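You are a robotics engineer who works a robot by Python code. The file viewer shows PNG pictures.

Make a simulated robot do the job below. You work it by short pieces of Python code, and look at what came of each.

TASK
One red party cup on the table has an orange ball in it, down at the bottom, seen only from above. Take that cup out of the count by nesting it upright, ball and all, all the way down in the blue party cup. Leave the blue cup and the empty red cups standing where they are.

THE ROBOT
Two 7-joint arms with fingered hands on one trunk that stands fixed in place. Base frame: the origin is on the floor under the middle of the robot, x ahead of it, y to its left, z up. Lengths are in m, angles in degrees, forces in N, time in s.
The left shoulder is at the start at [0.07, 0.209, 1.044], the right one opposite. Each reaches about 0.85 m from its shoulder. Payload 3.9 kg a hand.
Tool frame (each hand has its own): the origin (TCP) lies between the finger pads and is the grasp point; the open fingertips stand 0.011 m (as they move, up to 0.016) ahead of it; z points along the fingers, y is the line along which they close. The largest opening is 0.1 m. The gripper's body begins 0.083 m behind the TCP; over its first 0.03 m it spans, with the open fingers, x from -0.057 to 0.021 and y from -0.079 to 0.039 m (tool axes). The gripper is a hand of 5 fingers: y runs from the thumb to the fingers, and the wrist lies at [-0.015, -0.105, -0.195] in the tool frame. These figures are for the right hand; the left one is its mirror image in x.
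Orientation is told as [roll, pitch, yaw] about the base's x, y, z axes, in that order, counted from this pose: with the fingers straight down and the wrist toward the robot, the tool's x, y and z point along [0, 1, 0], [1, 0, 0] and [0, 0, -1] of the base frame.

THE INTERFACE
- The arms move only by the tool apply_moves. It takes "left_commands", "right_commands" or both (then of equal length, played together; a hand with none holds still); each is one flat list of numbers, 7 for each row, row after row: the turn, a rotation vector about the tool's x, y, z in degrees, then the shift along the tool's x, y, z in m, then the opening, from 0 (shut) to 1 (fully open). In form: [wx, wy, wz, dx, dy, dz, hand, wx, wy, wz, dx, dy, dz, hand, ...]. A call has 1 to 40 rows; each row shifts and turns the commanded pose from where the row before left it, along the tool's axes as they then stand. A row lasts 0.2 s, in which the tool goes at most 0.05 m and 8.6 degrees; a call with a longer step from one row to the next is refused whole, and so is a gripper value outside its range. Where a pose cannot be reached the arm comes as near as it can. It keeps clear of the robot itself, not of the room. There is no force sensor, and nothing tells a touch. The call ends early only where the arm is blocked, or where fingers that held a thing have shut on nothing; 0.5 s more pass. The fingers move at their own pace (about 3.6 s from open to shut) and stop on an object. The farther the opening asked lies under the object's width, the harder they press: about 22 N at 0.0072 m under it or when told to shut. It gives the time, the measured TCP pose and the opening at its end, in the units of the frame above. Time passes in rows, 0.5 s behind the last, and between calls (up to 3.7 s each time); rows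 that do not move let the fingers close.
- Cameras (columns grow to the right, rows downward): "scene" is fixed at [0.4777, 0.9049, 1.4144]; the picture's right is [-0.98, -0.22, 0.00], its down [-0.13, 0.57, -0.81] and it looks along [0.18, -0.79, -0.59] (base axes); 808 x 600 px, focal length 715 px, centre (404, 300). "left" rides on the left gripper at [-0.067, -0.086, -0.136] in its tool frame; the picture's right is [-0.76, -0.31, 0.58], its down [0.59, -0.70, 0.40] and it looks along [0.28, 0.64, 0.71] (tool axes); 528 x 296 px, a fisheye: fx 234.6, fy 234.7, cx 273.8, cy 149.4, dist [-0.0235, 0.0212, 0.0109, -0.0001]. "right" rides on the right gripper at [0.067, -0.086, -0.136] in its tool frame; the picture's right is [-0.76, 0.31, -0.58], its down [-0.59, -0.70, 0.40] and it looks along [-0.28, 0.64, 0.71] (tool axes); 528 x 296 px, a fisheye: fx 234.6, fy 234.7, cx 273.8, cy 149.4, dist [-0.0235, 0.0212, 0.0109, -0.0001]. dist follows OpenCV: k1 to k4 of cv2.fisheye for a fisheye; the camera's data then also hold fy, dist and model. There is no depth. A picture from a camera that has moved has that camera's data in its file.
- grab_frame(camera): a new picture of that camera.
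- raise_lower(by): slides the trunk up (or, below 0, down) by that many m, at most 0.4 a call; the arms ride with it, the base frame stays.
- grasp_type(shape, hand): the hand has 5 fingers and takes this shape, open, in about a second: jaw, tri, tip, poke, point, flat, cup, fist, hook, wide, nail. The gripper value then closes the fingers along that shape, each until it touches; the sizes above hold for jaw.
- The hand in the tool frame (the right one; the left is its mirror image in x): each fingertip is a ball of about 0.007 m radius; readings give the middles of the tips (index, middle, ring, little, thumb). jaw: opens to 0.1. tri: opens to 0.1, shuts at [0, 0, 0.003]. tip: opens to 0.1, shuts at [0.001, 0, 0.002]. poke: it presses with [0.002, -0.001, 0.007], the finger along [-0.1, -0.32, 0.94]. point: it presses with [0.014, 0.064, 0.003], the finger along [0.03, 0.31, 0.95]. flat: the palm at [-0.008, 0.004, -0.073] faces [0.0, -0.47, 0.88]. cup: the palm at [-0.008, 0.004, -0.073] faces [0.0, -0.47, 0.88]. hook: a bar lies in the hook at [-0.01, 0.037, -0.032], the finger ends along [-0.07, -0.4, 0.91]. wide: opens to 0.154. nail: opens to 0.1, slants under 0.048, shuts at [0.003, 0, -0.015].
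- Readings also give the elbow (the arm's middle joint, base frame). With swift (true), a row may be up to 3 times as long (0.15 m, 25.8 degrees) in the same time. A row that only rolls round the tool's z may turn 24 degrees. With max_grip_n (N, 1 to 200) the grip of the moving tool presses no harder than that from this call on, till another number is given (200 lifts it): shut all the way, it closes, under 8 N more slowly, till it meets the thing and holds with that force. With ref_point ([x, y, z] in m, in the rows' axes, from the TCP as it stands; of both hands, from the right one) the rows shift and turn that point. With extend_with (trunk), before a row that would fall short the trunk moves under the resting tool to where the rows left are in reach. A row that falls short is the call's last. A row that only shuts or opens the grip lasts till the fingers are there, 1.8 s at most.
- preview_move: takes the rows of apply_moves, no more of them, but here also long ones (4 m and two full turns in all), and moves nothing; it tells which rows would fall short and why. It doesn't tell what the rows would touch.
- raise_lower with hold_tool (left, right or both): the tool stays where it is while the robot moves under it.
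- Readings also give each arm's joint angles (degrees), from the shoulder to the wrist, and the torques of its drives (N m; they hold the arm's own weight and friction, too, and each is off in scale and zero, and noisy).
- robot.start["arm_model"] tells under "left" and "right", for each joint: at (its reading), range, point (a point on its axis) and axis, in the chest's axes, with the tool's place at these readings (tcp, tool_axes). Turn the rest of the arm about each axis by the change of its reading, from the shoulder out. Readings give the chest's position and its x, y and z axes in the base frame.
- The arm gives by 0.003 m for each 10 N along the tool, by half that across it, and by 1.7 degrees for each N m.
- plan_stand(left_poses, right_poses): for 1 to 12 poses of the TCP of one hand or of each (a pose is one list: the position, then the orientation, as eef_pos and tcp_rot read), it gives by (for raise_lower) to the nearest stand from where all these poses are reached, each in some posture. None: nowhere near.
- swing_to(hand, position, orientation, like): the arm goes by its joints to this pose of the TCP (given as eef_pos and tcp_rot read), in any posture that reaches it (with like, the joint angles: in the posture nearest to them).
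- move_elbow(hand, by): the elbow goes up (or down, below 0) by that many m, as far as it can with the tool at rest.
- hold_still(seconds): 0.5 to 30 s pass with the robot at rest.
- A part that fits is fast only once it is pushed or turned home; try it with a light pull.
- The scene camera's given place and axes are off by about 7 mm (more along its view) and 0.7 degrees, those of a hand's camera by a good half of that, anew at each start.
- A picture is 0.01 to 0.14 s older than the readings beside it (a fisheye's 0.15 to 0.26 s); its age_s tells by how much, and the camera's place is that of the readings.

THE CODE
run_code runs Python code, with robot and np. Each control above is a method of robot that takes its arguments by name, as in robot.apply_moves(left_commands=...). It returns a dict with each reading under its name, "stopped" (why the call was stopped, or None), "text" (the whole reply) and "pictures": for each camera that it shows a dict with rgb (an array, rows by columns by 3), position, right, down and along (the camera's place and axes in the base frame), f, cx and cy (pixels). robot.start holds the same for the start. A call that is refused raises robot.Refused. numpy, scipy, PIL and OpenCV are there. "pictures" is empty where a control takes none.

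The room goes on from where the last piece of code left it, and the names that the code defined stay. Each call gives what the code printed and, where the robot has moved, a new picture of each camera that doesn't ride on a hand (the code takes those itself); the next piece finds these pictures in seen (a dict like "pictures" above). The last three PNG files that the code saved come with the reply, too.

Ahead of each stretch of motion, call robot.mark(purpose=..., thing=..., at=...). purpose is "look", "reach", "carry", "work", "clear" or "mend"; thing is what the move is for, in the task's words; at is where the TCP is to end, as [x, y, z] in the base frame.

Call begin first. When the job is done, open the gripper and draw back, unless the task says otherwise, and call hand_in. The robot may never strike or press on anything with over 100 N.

Request:
begin()

```text
The code runs in /workdir/runs/start0.
t: 0.0
left_eef_pos: [0.4153, 0.4518, 1.113]
left_tcp_rot: [0.0, 0.0, 27.6]
left_opening: 0.1
left_shape: jaw
left_fingertips: [[-0.006, 0.0552, -0.0005], [0.0109, 0.0568, 0.0044], [0.027, 0.0578, -0.0004], [0.0431, 0.0539, -0.021], [-0.0001, -0.0575, 0.0027]]
left_joint angles: [157.0, 89.6, 70.0, 108.5, -49.7, -137.1, 89.7]
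left_joint torques: [4.95, -14.48, 6.98, -1.33, -0.42, 0.19, 0.02]
left_elbow: [0.0899, 0.4969, 1.0665]
right_eef_pos: [0.5773, 0.0001, 1.031]
right_tcp_rot: [0.0, 0.0, 27.7]
right_opening: 0.1
right_shape: jaw
right_fingertips: [[0.0063, 0.0545, -0.0004], [-0.0118, 0.0569, 0.0043], [-0.0282, 0.0572, 0.0002], [-0.0441, 0.0525, -0.0204], [-0.0002, -0.0582, 0.0037]]
right_joint angles: [162.1, -4.4, 19.7, 91.0, 15.5, -39.6, -1.5]
right_joint torques: [13.57, 3.35, 0.17, -7.76, 0.02, 0.28, -0.11]
right_elbow: [0.1833, -0.1772, 1.3091]
trunk travel left (down, up): [-0.686, 0.154]
chest position: [0.0001, 0.0004, 1.0443]
chest axes: [[1.0, 0.0, 0.0], [0.0, 1.0, 0.0], [0.0, 0.0, 1.0]]
at 0 s; pictures: scene
```

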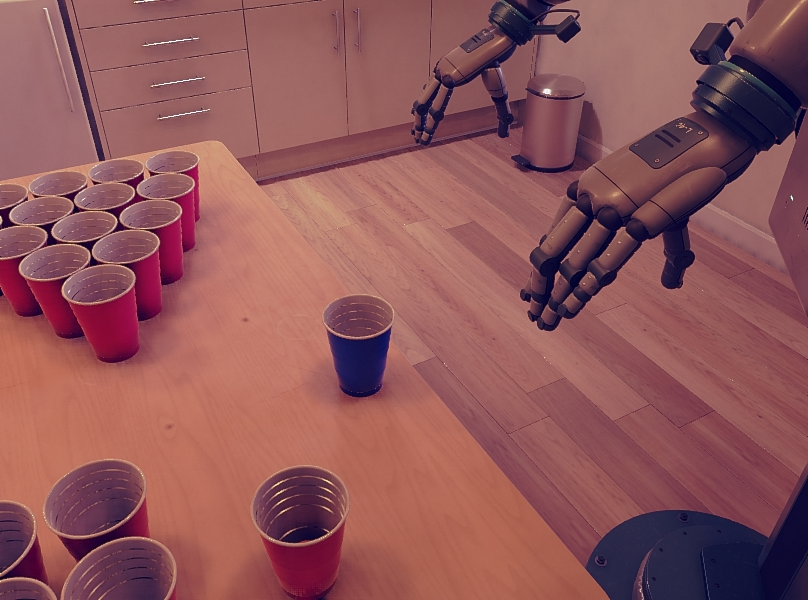

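```python
from PIL import Image
import json
print(robot.start.keys())
print(robot.start['text'])
print(robot.start['arm_model'])
P={}
for c in ['scene','left','right']:
    r=robot.grab_frame(camera=c)
    p=r['pictures'][c]; P[c]=p
    print(c,{k:v for k,v in p.items() if k!='rgb'})
    im=Image.fromarray(p['rgb']); im=im.resize((im.width*2,im.height*2),Image.LANCZOS); im.save(c+'.png')
```

```text
dict_keys(['stopped', 'text', 't', 'left_eef_pos', 'left_tcp_rot', 'left_opening', 'left_shape', 'left_fingertips', 'left_joint angles', 'left_joint torques', 'left_elbow', 'right_eef_pos', 'right_tcp_rot', 'right_opening', 'right_shape', 'right_fingertips', 'right_joint angles', 'right_joint torques', 'right_elbow', 'trunk travel left (down, up)', 'chest position', 'chest axes', 'pictures', 'arm_model'])
t: 0.0
left_eef_pos: [0.4153, 0.4518, 1.113]
left_tcp_rot: [0.0, 0.0, 27.6]
left_opening: 0.1
left_shape: jaw
left_fingertips: [[-0.006, 0.0552, -0.0005], [0.0109, 0.0568, 0.0044], [0.027, 0.0578, -0.0004], [0.0431, 0.0539, -0.021], [-0.0001, -0.0575, 0.0027]]
left_joint angles: [157.0, 89.6, 70.0, 108.5, -49.7, -137.1, 89.7]
left_joint torques: [4.95, -14.48, 6.98, -1.33, -0.42, 0.19, 0.02]
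left_elbow: [0.0899, 0.4969, 1.0665]
right_eef_pos: [0.5773, 0.0001, 1.031]
right_tcp_rot: [0.0, 0.0, 27.7]
right_opening: 0.1
right_shape: jaw
right_fingertips: [[0.0063, 0.0545, -0.0004], [-0.0118, 0.0569, 0.0043], [-0.0282, 0.0572, 0.0002], [-0.0441, 0.0525, -0.0204], [-0.0002, -0.0582, 0.0037]]
right_joint angles: [162.1, -4.4, 19.7, 91.0, 15.5, -39.6, -1.5]
right_joint torques: [13.57, 3.35, 0.17, -7.76, 0.02, 0.28, -0.11]
right_elbow: [0.1833, -0.1772, 1.3091]
trunk travel left (down, up): [-0.686, 0.154]
chest position: [0.0001, 0.0004, 1.0443]
chest axes: [[1.0, 0.0, 0.0], [0.0, 1.0, 0.0], [0.0, 0.0, 1.0]]
{'left': {'at': [157.04, 89.59, 70.01, 108.52, -49.69, -137.07, 89.72], 'range': [[-66.0, 170.0], [-23.0, 147.0], [-147.0, 147.0], [2.0, 144.0], [-164.0, 164.0], [-164.0, 164.0], [-172.0, 172.0]], 'point': [[0.07, 0.1395, 0.0], [0.07, 0.2087, 0.0], [0.0702, 0.2952, 0.0006], [0.091, 0.4967, 0.0236], [0.1671, 0.4898, 0.1053], [0.3149, 0.4156, 0.2638], [0.3442, 0.4309, 0.2199]], 'axis': [[0.0, -1.0, 0.0], [-0.9208, 0.0, 0.3901], [-0.0028, -1.0, -0.0066], [0.7319, 0.0024, -0.6814], [-0.6452, 0.324, -0.6919], [-0.8774, -0.464, -0.122], [-0.5333, -0.2794, 0.7984]], 'slides': [False, False, False, False, False, False, False], 'tcp': [0.415, 0.4511, 0.0689], 'tool_axes': [[-0.4637, 0.886, 0.0002], [0.886, 0.4637, 0.0003], [0.0002, 0.0004, -1.0]]}, 'right': {'at': [162.09, -4.37, 19.65, 90.98, 15.52, -39.64, -1.5], 'range': [[-66.0, 170.0], [-23.0, 147.0], [-147.0, 147.0], [2.0, 144.0], [-164.0, 164.0], [-164.0, 164.0], [-172.0, 172.0]], 'point': [[0.07, -0.1395, 0.0], [0.07, -0.2088, 0.0], [0.0965, -0.2022, 0.082], [0.1847, -0.1769, 0.264], [0.2894, -0.1384, 0.2565], [0.4917, -0.0619, 0.1808], [0.521, -0.0466, 0.1369]], 'axis': [[0.0, -1.0, 0.0], [0.9515, 0.0, -0.3075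], [0.3067, 0.0761, 0.9488], [-0.3421, 0.939, 0.0352], [0.8829, 0.334, -0.3301], [0.6524, -0.6354, -0.4131], [0.5331, 0.2794, -0.7986]], 'slides': [False, False, False, False, False, False, False], 'tcp': [0.5779, 0.0002, -0.0141], 'tool_axes': [[-0.4642, 0.8857, 0.0], [0.8857, 0.4642, 0.0], [0.0, 0.0, -1.0]]}}
scene {'position': array([0.4777, 0.9049, 1.4144]), 'right': array([-0.976 , -0.2176,  0.    ]), 'down': array([-0.1277,  0.5725, -0.8099]), 'along': array([ 0.1762, -0.7905, -0.5866]), 'f': 715.1, 'cx': 404.0, 'cy': 300.0, 'age_s': 0.028}
left {'position': array([0.3712, 0.3523, 1.2484]), 'right': array([ 0.0782, -0.8124, -0.5778]), 'down': array([-0.8966,  0.1962, -0.397 ]), 'along': array([ 0.436 ,  0.5492, -0.713 ]), 'f': 234.6, 'cx': 273.8, 'cy': 149.4, 'fy': 234.7, 'dist': array([-0.0235,  0.0212,  0.0109, -0.0001]), 'model': 'fisheye', 'age_s': 0.198}
right {'position': array([0.4711, 0.0181, 1.1661]), 'right': array([ 0.6231, -0.5276,  0.5774]), 'down': array([-0.3482, -0.8481, -0.3993]), 'along': array([ 0.7003,  0.0477, -0.7122]), 'f': 234.6, 'cx': 273.8, 'cy': 149.4, 'fy': 234.7, 'dist': array([-0.0235,  0.0212,  0.0109, -0.0001]), 'model': 'fisheye', 'age_s': 0.156}
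at 0 s; pictures: scene.png, left.png, right.png
```

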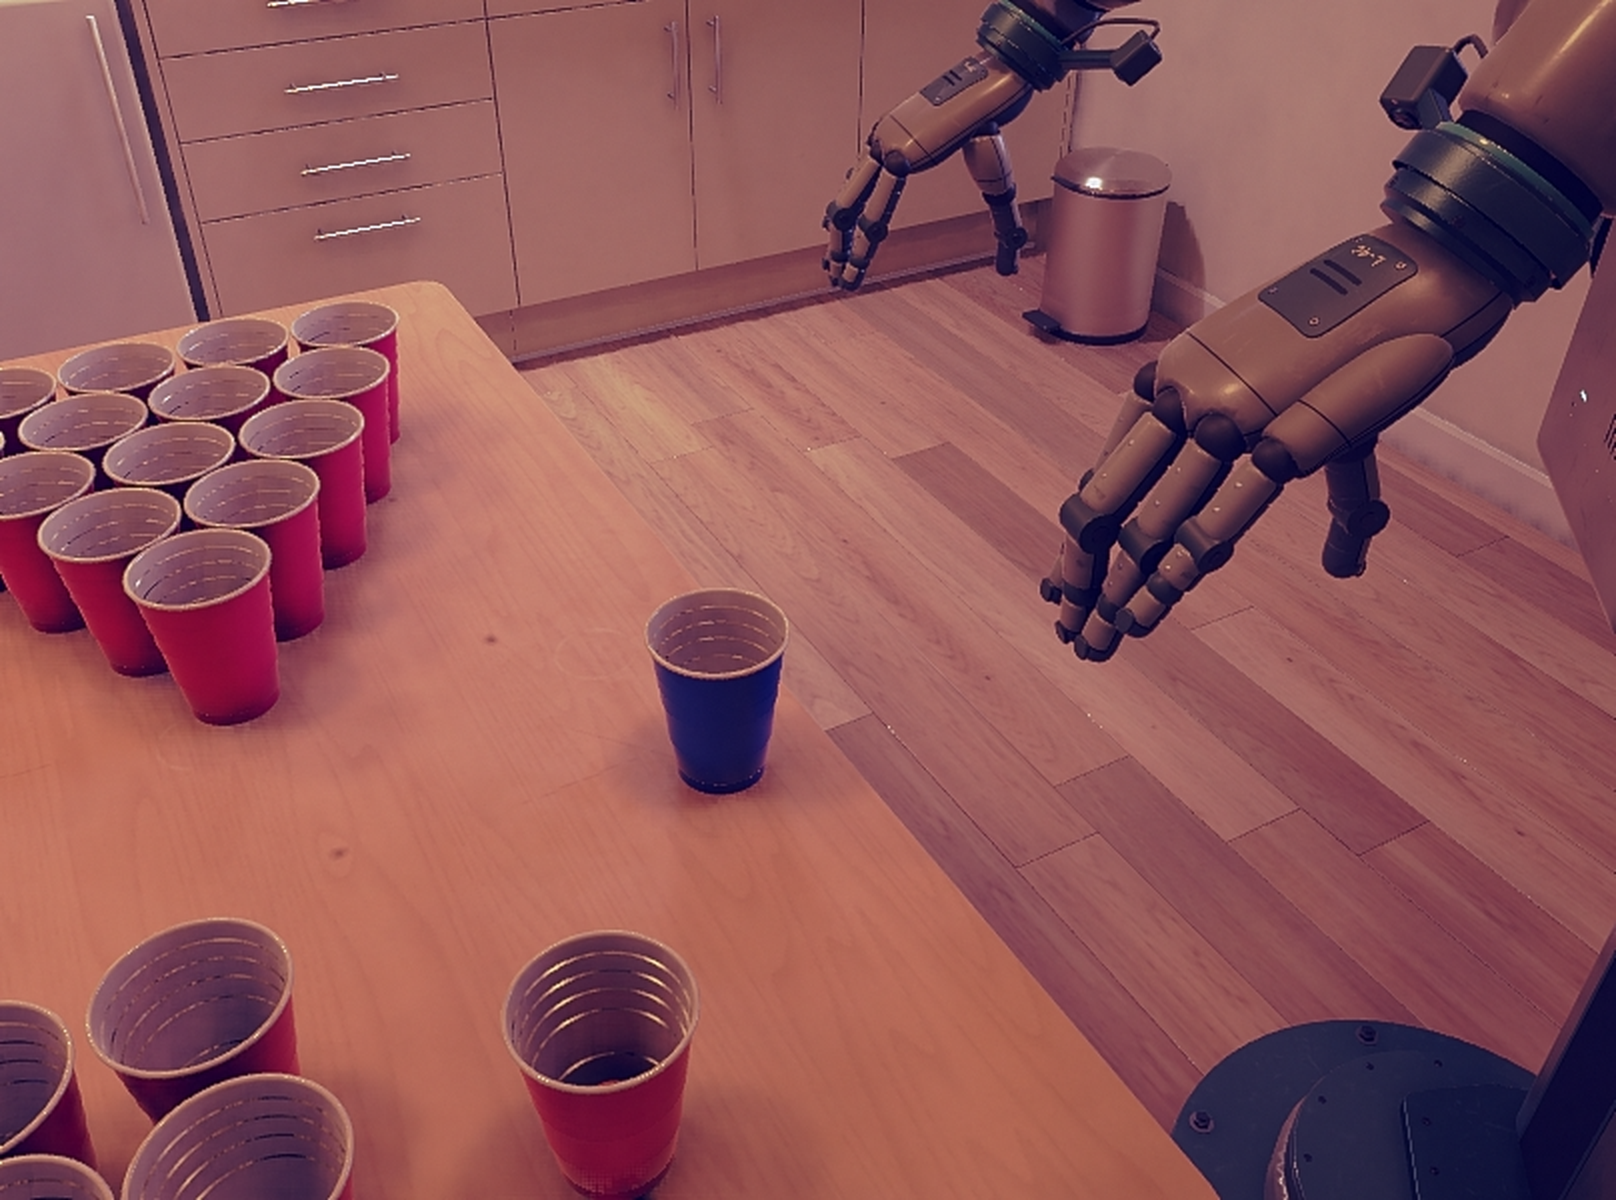

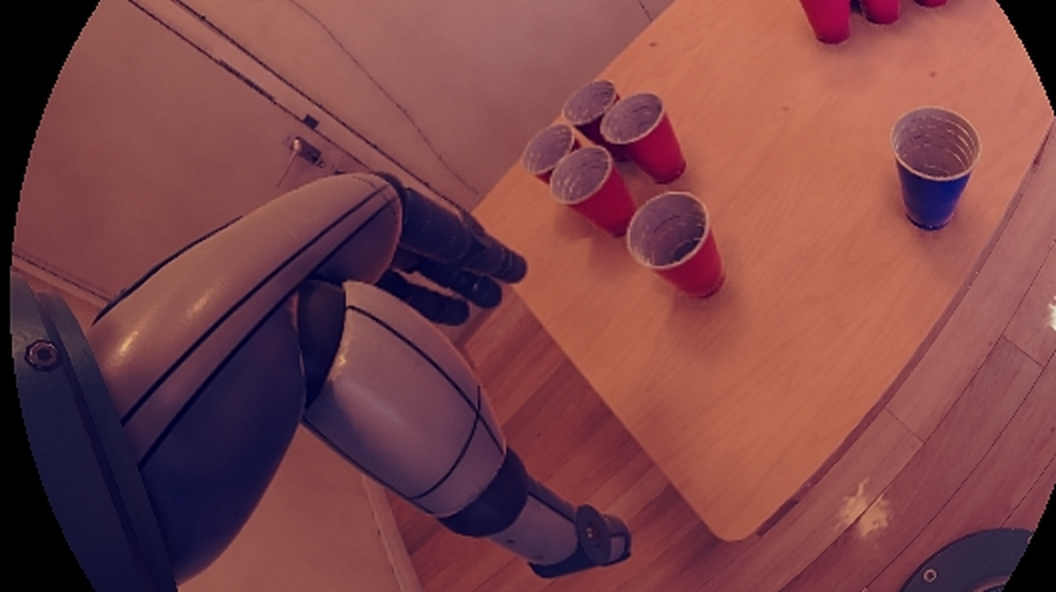

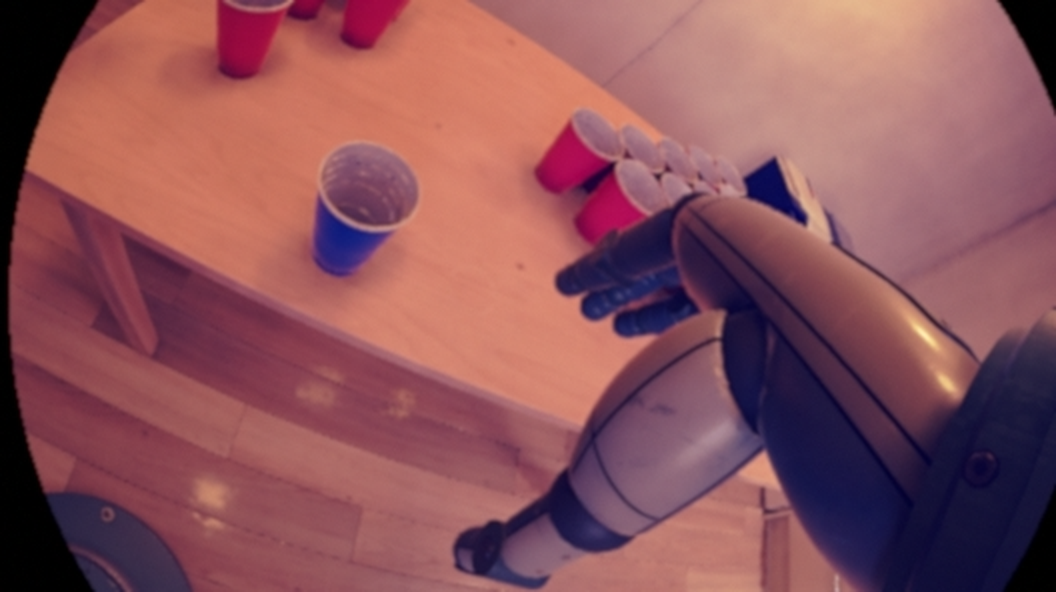

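```python
def crop(p,box,s,name):
    im=Image.fromarray(p['rgb']).crop(box); im=im.resize((im.width*s,im.height*s),Image.BICUBIC); im.save(name); return im
crop(P['scene'],(235,450,365,600),8,'a.png')
crop(P['scene'],(305,280,415,410),8,'b.png')
crop(P['left'],(250,30,380,160),8,'c.png')
```

```text
at 0 s; pictures: a.png, b.png, c.png
```

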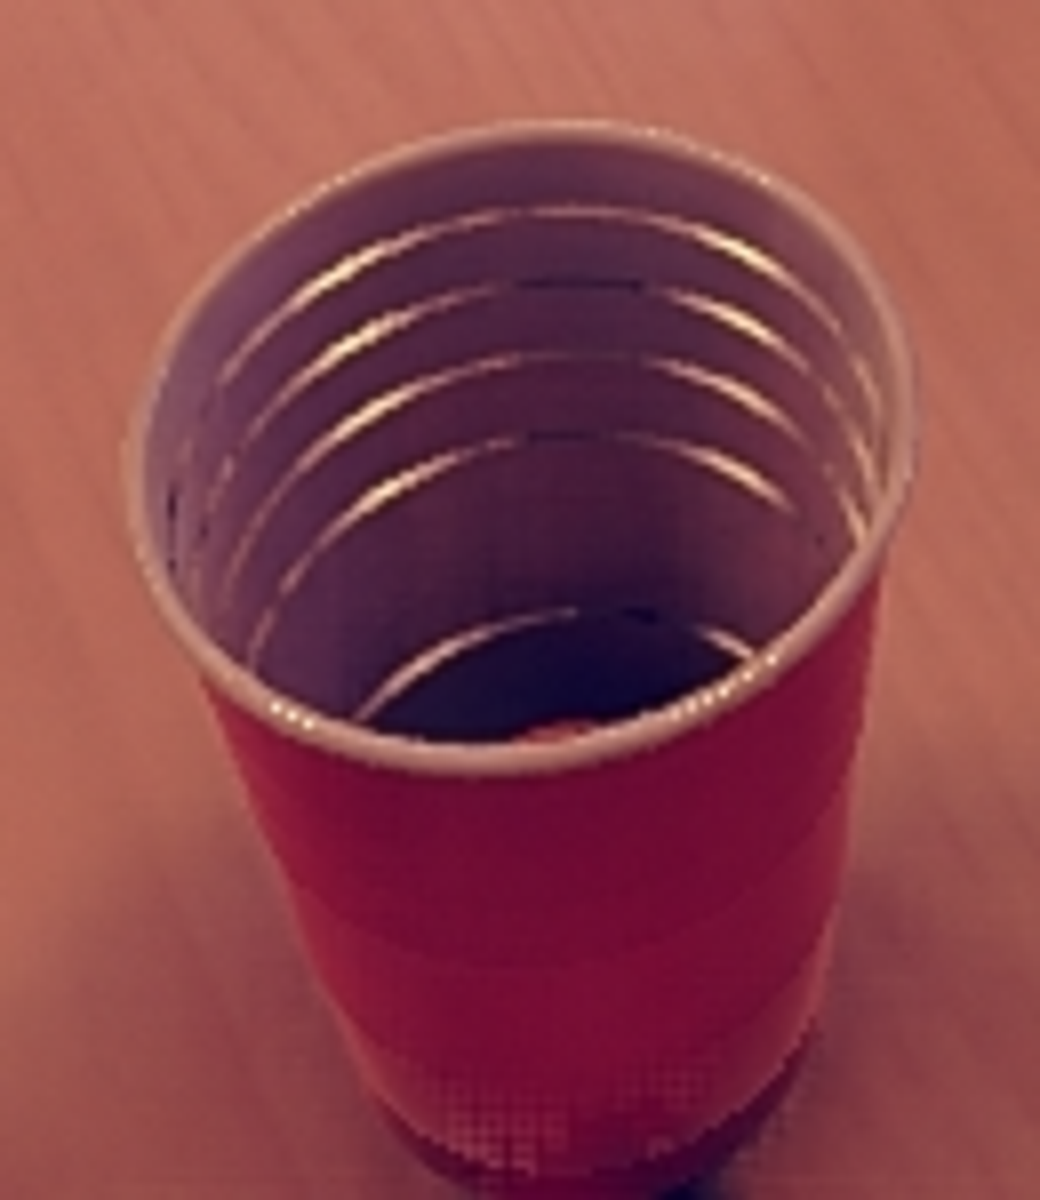

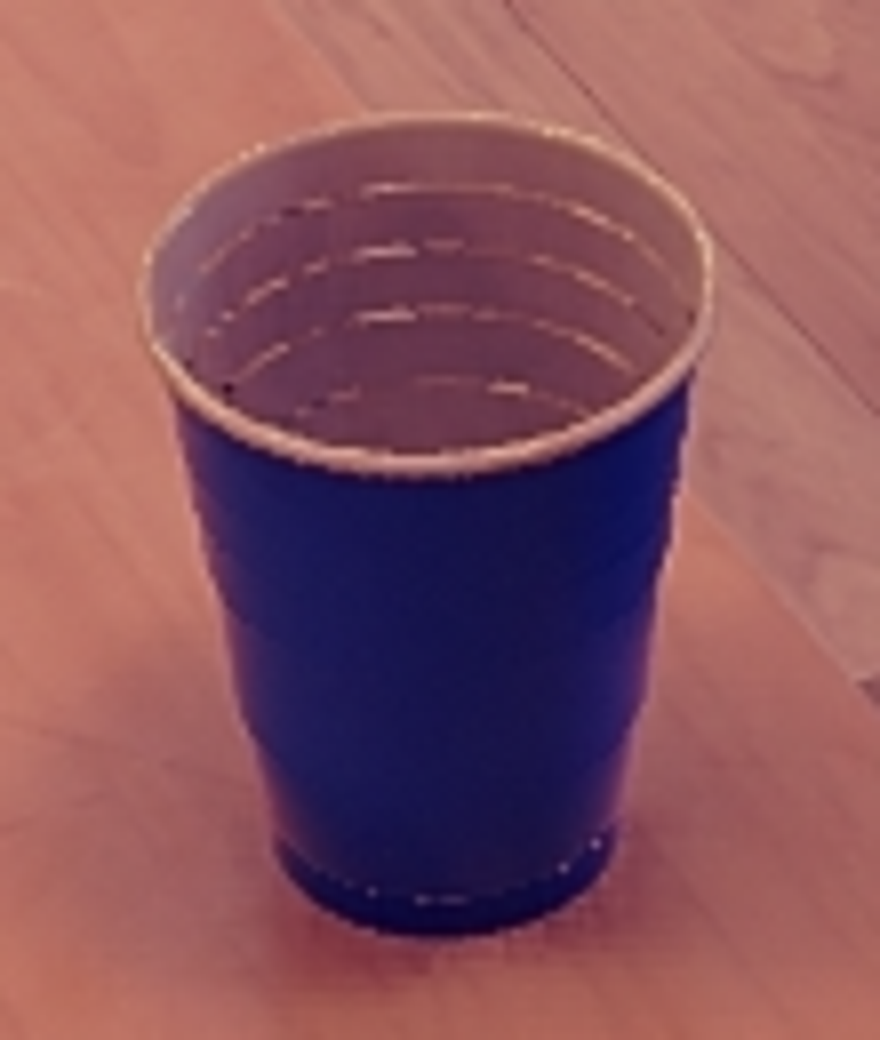

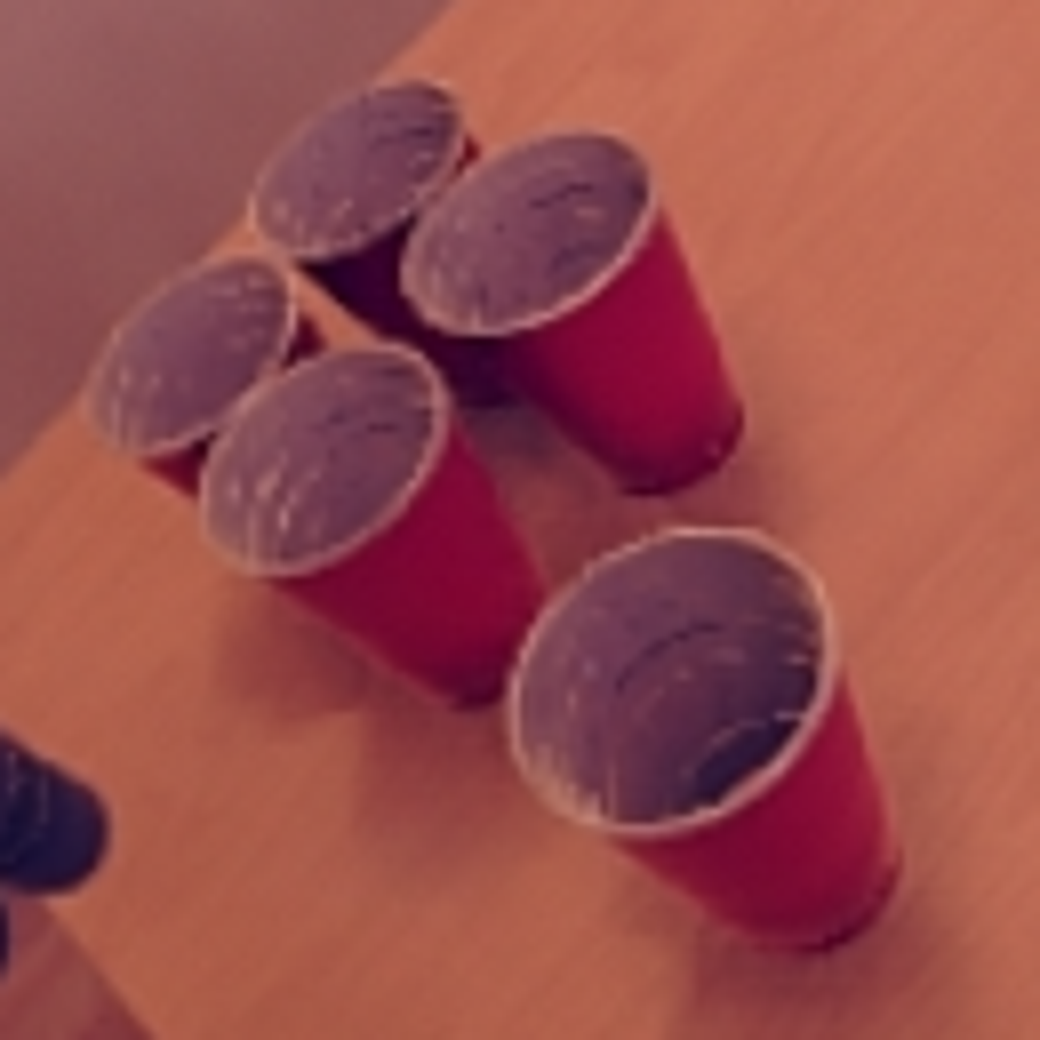

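```python
import cv2
from scipy.optimize import least_squares
from scipy.ndimage import map_coordinates
from scipy.spatial.transform import Rotation as Rot
from PIL import ImageDraw
def camR(p): return np.array([p['right'],p['down'],p['along']])
def proj(p,X):
    X=np.atleast_2d(X); c=(X-p['position'])@camR(p).T
    if p.get('model')=='fisheye':
        r=np.hypot(c[:,0],c[:,1]); th=np.arctan2(r,c[:,2]); k=p['dist']
        td=th*(1+k[0]*th**2+k[1]*th**4+k[2]*th**6+k[3]*th**8)
        return np.c_[p['cx']+p['f']*td*c[:,0]/r,p['cy']+p['fy']*td*c[:,1]/r]
    return np.c_[p['cx']+p['f']*c[:,0]/c[:,2],p['cy']+p['f']*c[:,1]/c[:,2]]
def ray(p,uv):
    uv=np.atleast_2d(np.array(uv,float))
    x=(uv[:,0]-p['cx'])/p['f']; y=(uv[:,1]-p['cy'])/p.get('fy',p['f'])
    if p.get('model')=='fisheye':
        td=np.hypot(x,y); th=td.copy(); k=p['dist']
        for i in range(30): th=td/(1+k[0]*th**2+k[1]*th**4+k[2]*th**6+k[3]*th**8)
        d=np.c_[np.sin(th)*x/td,np.sin(th)*y/td,np.cos(th)]
    else:
        d=np.c_[x,y,np.ones_like(x)]
    d=d@camR(p); return d/np.linalg.norm(d,axis=1)[:,None]
def onz(p,uv,z):
    d=ray(p,uv); return p['position']+d*((z-p['position'][2])/d[:,2])[:,None]
def tri(obs):
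    A=np.zeros((3,3));b=np.zeros(3)
    for p,uv in obs:
        d=ray(p,uv)[0];M=np.eye(3)-np.outer(d,d);A+=M;b+=M@p['position']
    X=np.linalg.solve(A,b)
    return X,[np.round(proj(p,X)[0]-uv,1) for p,uv in obs]
print('blue',tri([(P['scene'],(305+428/8,280+292/8)),(P['left'],(935/2,144/2)),(P['right'],(368/2,186/2))]))
print('red',tri([(P['scene'],(235+522/8,450+445/8)),(P['left'],(250+672/8,30+682/8))]))
```

```text
blue (array([0.6837526 , 0.19882464, 0.85030044]), [array([8.8, 3.8]), array([-1.6,  0.2]), array([ 6.7, -1.6])])
red (array([0.66580571, 0.50096778, 0.85358657]), [array([3.3, 3.1]), array([ 0., -2.])])
at 0 s; pictures: none, as the robot has not moved
```

```python
crop(P['left'],(425,40,515,130),10,'a.png')
crop(P['right'],(140,55,230,145),10,'b.png')
crop(P['scene'],(390,0,720,350),4,'c.png')
```

```text
at 0 s; pictures: a.png, b.png, c.png
```

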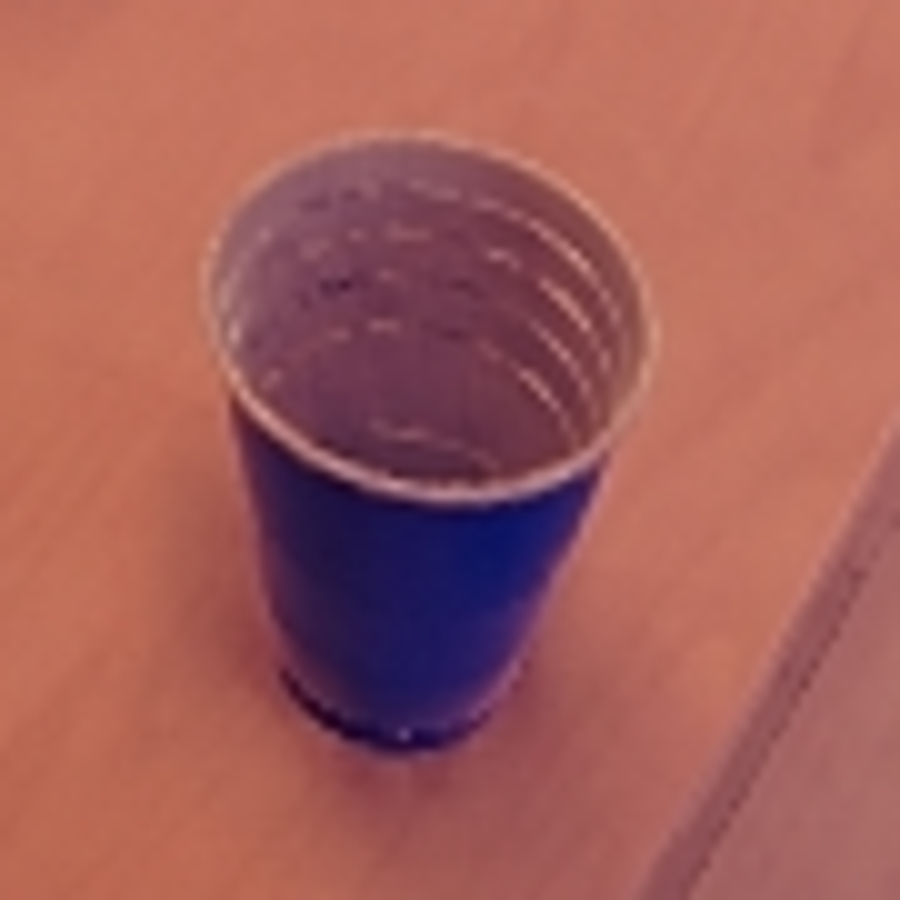

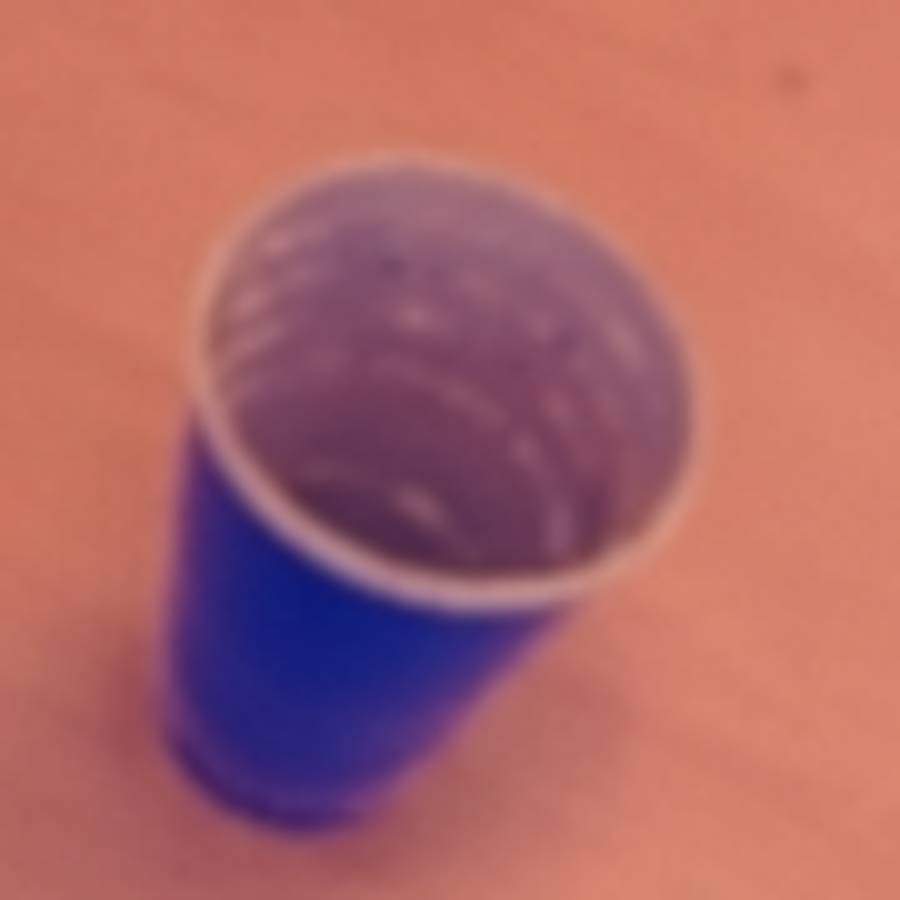

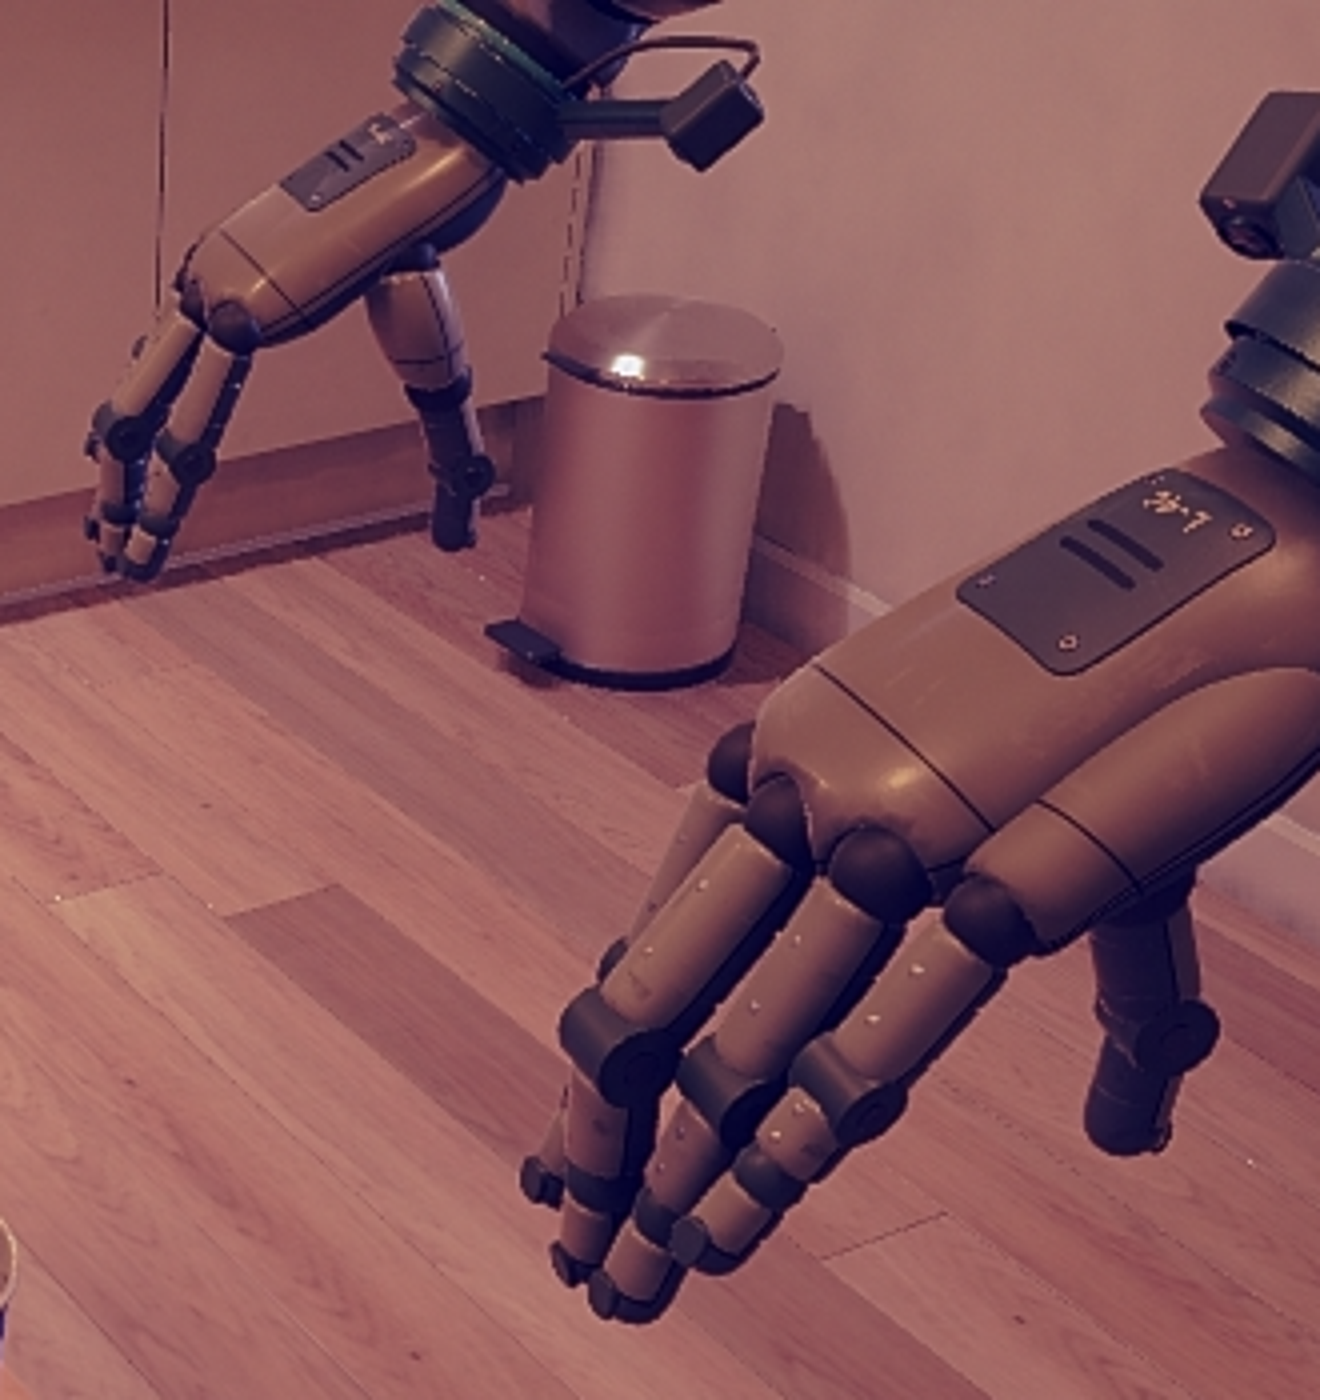

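```python
R0=np.array([[0,1,0],[1,0,0],[0,0,-1.]]).T
def Rt(rpy): return Rot.from_euler('xyz',rpy,degrees=True).as_matrix()@R0
def rpy_of(R): return Rot.from_matrix(R@R0.T).as_euler('xyz',degrees=True)
def tips(r,h): return np.array(r[h+'_eef_pos'])+np.array(r[h+'_fingertips'])@Rt(r[h+'_tcp_rot']).T
S=robot.start
def overlay(p,box,s,name,pts=(),curves=(),balls=()):
    im=Image.fromarray(p['rgb']).crop(box); im=im.resize((im.width*s,im.height*s),Image.BICUBIC)
    d=ImageDraw.Draw(im); o=np.array(box[:2])
    for q in pts:
        u=(np.array(q)-o)*s; d.ellipse([u[0]-2,u[1]-2,u[0]+2,u[1]+2],fill='lime')
    for c in curves:
        u=(proj(p,c)-o)*s; d.line([tuple(x) for x in u],fill='cyan')
    for X,r in balls:
        u=(proj(p,X)[0]-o)*s; rr=r/np.linalg.norm(X-p['position'])*p['f']*s
        d.ellipse([u[0]-rr,u[1]-rr,u[0]+rr,u[1]+rr],outline='yellow')
    im.save(name); return im
overlay(P['scene'],(390,80,720,350),4,'a.png',balls=[(X,.007) for X in np.r_[tips(S,'left'),tips(S,'right')]])
overlay(P['left'],(170,80,340,296),6,'b.png',balls=[(X,.007) for X in tips(S,'left')])
overlay(P['right'],(200,80,370,296),6,'c.png',balls=[(X,.007) for X in tips(S,'right')])
```

```text
at 0 s; pictures: a.png, b.png, c.png
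```

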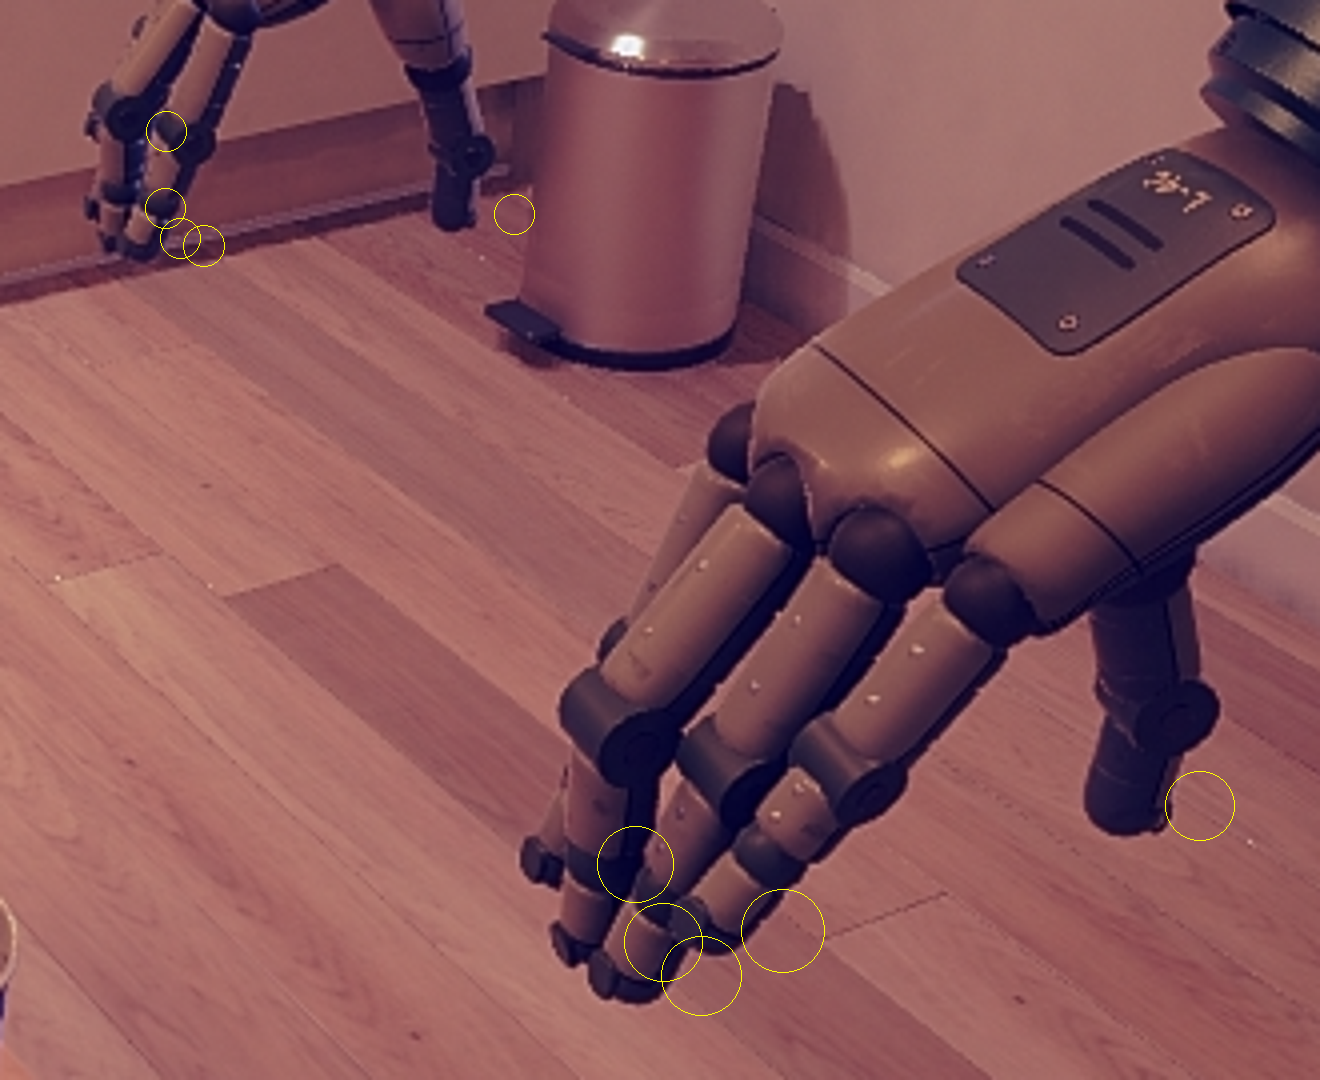

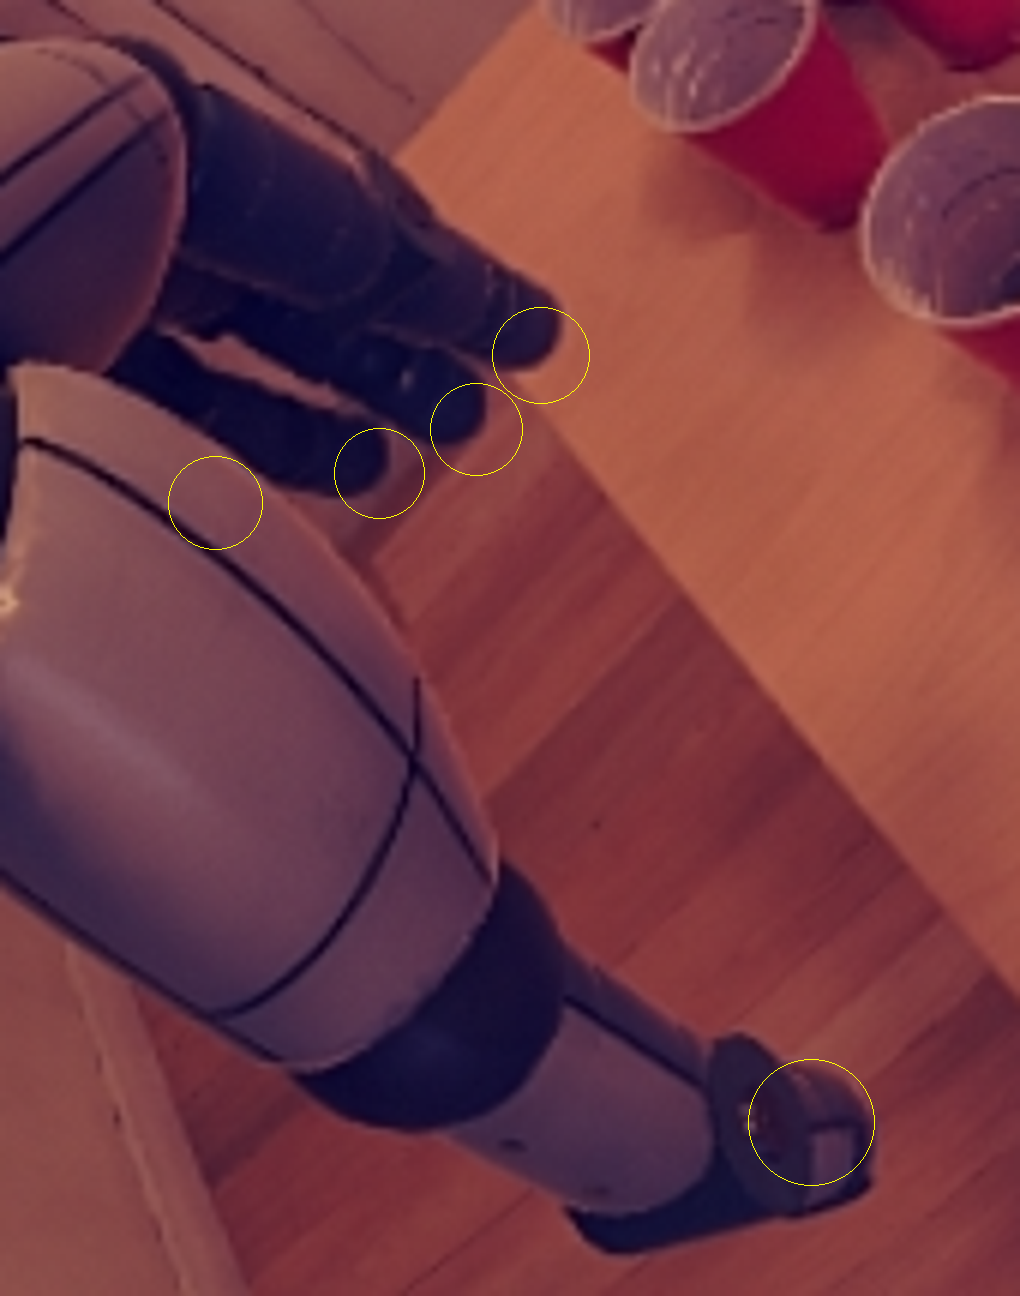

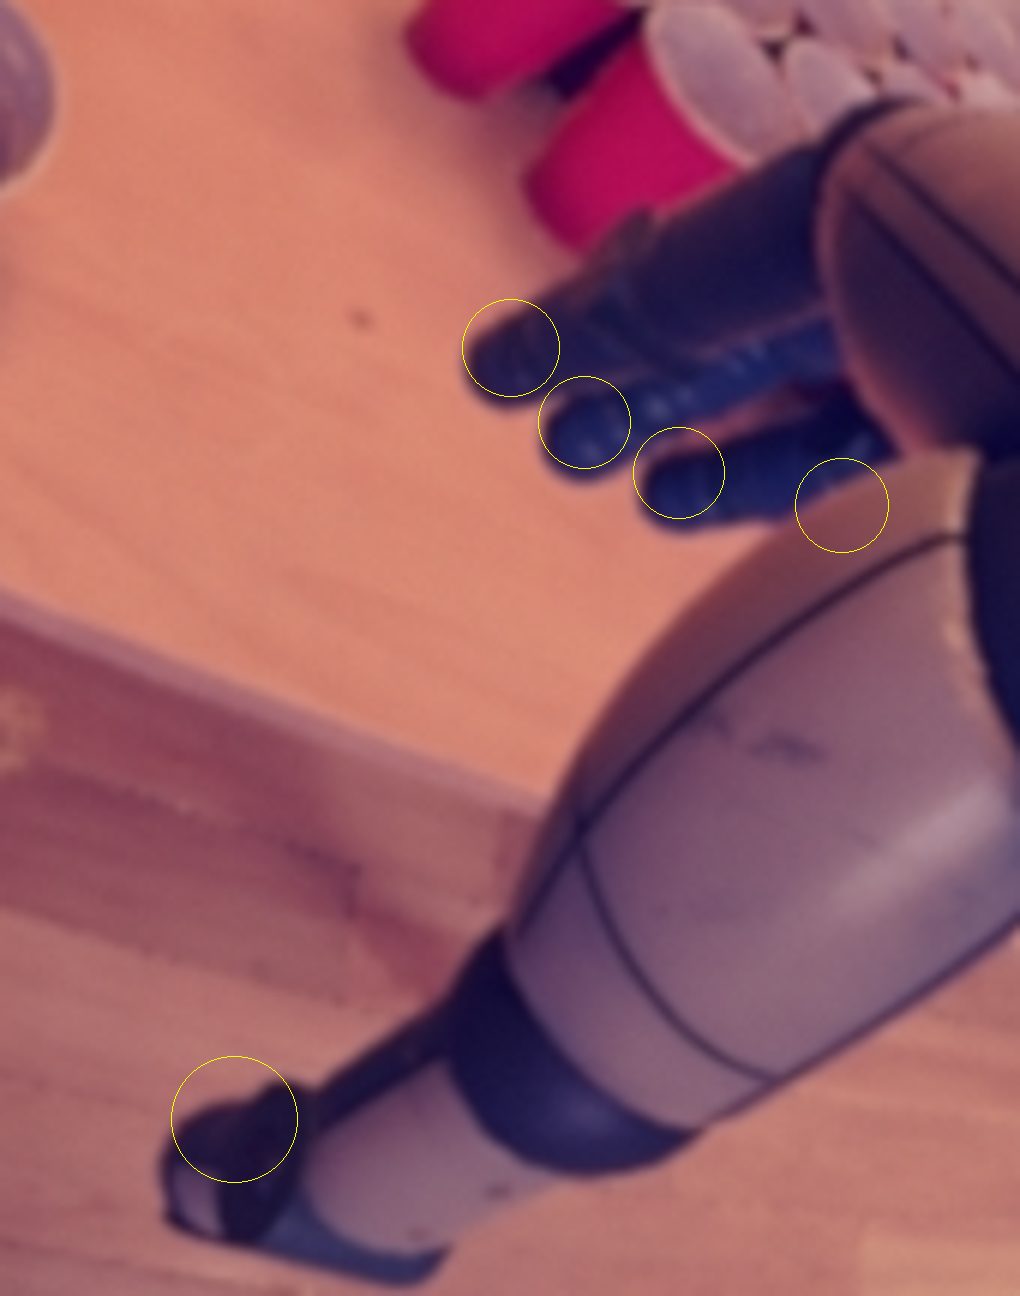

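```python
def ell_pts(pts,n=48):
    (cx,cy),(a,b),an=cv2.fitEllipse(np.array(pts,np.float32)); t=np.linspace(0,2*np.pi,n,endpoint=False); an=np.radians(an)
    M=np.array([[np.cos(an),-np.sin(an)],[np.sin(an),np.cos(an)]])
    q=np.c_[a/2*np.cos(t),b/2*np.sin(t)]@M.T+[cx,cy]; nn=np.c_[np.cos(t)/a,np.sin(t)/b]@M.T
    return q,nn/np.linalg.norm(nn,axis=1)[:,None]
def ridge(p,pts,w=1.5):
    g=p['rgb'][:,:,1].astype(float)
    for it in range(2):
        q,n=ell_pts(pts); s=np.linspace(-w,w,31); out=[]
        for a,b in zip(q,n):
            L=a+s[:,None]*b; v=map_coordinates(g,[L[:,1]-.5,L[:,0]-.5],order=3); i=v.argmax()
            if 0<i<30: out.append(L[i])
        pts=np.array(out)
    return pts
def cz(o,s,L): return np.array(o)+np.array(L,float)/s
rim={}
rim['scene','red']=ridge(P['scene'],cz((235,450),8,[(560,128),(770,182),(905,380),(860,570),(730,688),(500,760),(290,712),(135,480),(200,300),(330,188)]))
rim['scene','blue']=ridge(P['scene'],cz((305,280),8,[(440,117),(560,130),(708,270),(660,388),(440,463),(250,432),(143,310),(250,152)]))
rim['left','red']=ridge(P['left'],cz((250,30),8,[(720,533),(828,640),(780,755),(640,828),(515,720),(580,585)]))
rim['left','blue']=ridge(P['left'],cz((425,40),10,[(400,135),(570,200),(650,340),(590,458),(450,495),(300,445),(210,290),(270,175)]))
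rim['right','blue']=ridge(P['right'],cz((140,55),10,[(400,158),(600,230),(703,420),(620,562),(480,597),(290,520),(198,340),(260,205)]))
print({k:len(v) for k,v in rim.items()})
bot={('scene','blue'):cz((305,280),8,[(285,880),(330,915),(390,935),(450,938),(520,928),(580,900),(612,860)]),
     ('left','blue'):cz((425,40),10,[(285,690),(330,732),(400,752),(460,742)]),
     ('right','blue'):cz((140,55),10,[(170,750),(220,808),(290,832),(345,822)]),
     ('left','red'):cz((250,30),8,[(815,950),(860,930),(895,885)])}
tl,tr=tips(S,'left'),tips(S,'right')
known=[('scene',tl[4],cz((390,80),4,(1122,800)),1.5),('scene',tl[2],cz((390,80),4,(632,965)),2),('scene',tl[3],cz((390,80),4,(712,915)),2),
       ('scene',tr[4],cz((390,80),4,(451,211)),1.5),('scene',tr[0],cz((390,80),4,(142,241)),1.5),
       ('left',tl[0],cz((170,80),6,(517,326)),1),('left',tl[1],cz((170,80),6,(444,403)),1),('left',tl[2],cz((170,80),6,(347,455)),1),
       ('right',tr[0],cz((200,80),6,(510,364)),1),('right',tr[1],cz((200,80),6,(586,438)),1),('right',tr[2],cz((200,80),6,(682,490)),1)]
knots=[{'scene':(490/2,639/2),'left':(933/2,74/2),'right':(200+360/6,80+320/6)},{'scene':(338/2,853/2),'left':(785/2,109/2),'right':(438/2,126/2)}]
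def adj(p,e):
    q=dict(p); R=camR(p); U,_,V=np.linalg.svd(R); R=U@V
    R2=Rot.from_rotvec(np.radians(e[3:])).as_matrix()@R
    q['position']=p['position']+R.T@e[:3]; q['right'],q['down'],q['along']=R2; return q
def circ(c,r,n=90):
    t=np.linspace(0,2*np.pi,n); return np.array(c)+np.c_[r*np.cos(t),r*np.sin(t),0*t]
def cres(p,uv,c,r):
    X=onz(p,uv,c[2]); d=X[:,:2]-c[:2]; dn=np.linalg.norm(d,axis=1)
    return (dn-r)/np.linalg.norm(c-p['position'])*p['f']
def unpack(x):
    E={'scene':x[0:6],'left':x[6:12],'right':x[12:18]}
    return E,{'red':x[18:20],'blue':x[20:22]},x[22],x[23],x[24],x[25],x[26:30].reshape(2,2)
def res(x):
    E,C,zr,zt,rr,rb,K=unpack(x); Q={k:adj(P[k],E[k]) for k in E}; o=[]
    o+=[E['scene']/[.005,.005,.009,.5,.5,.5],E['left']/[.003,.003,.004,.3,.3,.3],E['right']/[.003,.003,.004,.3,.3,.3]]
    for (c,n),uv in rim.items(): o.append(cres(Q[c],uv,np.r_[C[n],zr],rr)/.7)
    for (c,n),uv in bot.items(): o.append(cres(Q[c],uv,np.r_[C[n],zt],rb)/.7)
    for c,X,uv,s in known: o.append((proj(Q[c],X)[0]-uv)/s)
    for k,ob in zip(K,knots):
        for c,uv in ob.items(): o.append((proj(Q[c],np.r_[k,zt])[0]-uv)/.7)
    return np.concatenate(o)
x0=np.r_[np.zeros(18),.666,.5,.684,.2,.85,.73,.045,.03,.8,.1,.85,.25]
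f=least_squares(res,x0,x_scale='jac'); np.set_printoptions(precision=4,suppress=True,linewidth=150)
print(unpack(f.x),f.cost); print(np.sqrt(np.diag(np.linalg.inv(f.jac.T@f.jac)))); print(f.fun[-34:])
E,C,zr,zt,rr,rb,K=unpack(f.x); Q={k:adj(P[k],E[k]) for k in E}; xfit=f.x
cv=[circ(np.r_[C[n],z],r) for n in C for z,r in [(zr,rr),(zt,rb)]]
overlay(Q['scene'],(235,280,415,600),4,'a.png',curves=cv)
overlay(Q['left'],(300,40,515,160),6,'b.png',curves=cv)
```

```text
{('scene', 'red'): 48, ('scene', 'blue'): 48, ('left', 'red'): 48, ('left', 'blue'): 48, ('right', 'blue'): 48}
({'scene': array([-0.0003, -0.0003, -0.0081,  0.2227, -1.1793,  0.0683]), 'left': array([ 0.0032,  0.0031,  0.0051,  0.1296, -0.1628, -0.0558]), 'right': array([-0.    , -0.0025,  0.0076,  0.0357, -0.1682, -0.0237])}, {'red': array([0.6559, 0.4985]), 'blue': array([0.6764, 0.1979])}, np.float64(0.855025854962925), np.float64(0.7375470580806234), np.float64(0.04613937087607222), np.float64(0.031088903152082716), array([[0.8861, 0.1   ],
       [0.8965, 0.3339]])) 32.491811995120095
[0.0019 0.0014 0.0027 0.1169 0.1364 0.1401 0.0009 0.0008 0.0014 0.1643 0.1724 0.1085 0.001  0.0009 0.0015 0.2056 0.2081 0.2157 0.0012 0.0011 0.0012
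 0.0008 0.0013 0.0022 0.0002 0.0007 0.0024 0.0017 0.0024 0.0016]
[-0.856  -0.1582 -0.1505 -0.0043 -0.2513  0.7379  0.2203  0.0876  0.5768  0.0082 -0.7533  0.5429  0.5384  0.4805  0.3528 -0.5504 -0.0773 -0.3652
  0.0062  0.1232  0.2442  0.1357  0.322   0.5801 -0.001  -0.3134  0.6585 -0.0441  0.4101  0.5951  0.65   -0.4507  1.0388 -0.8782]
at 0 s; pictures: a.png, b.png
```

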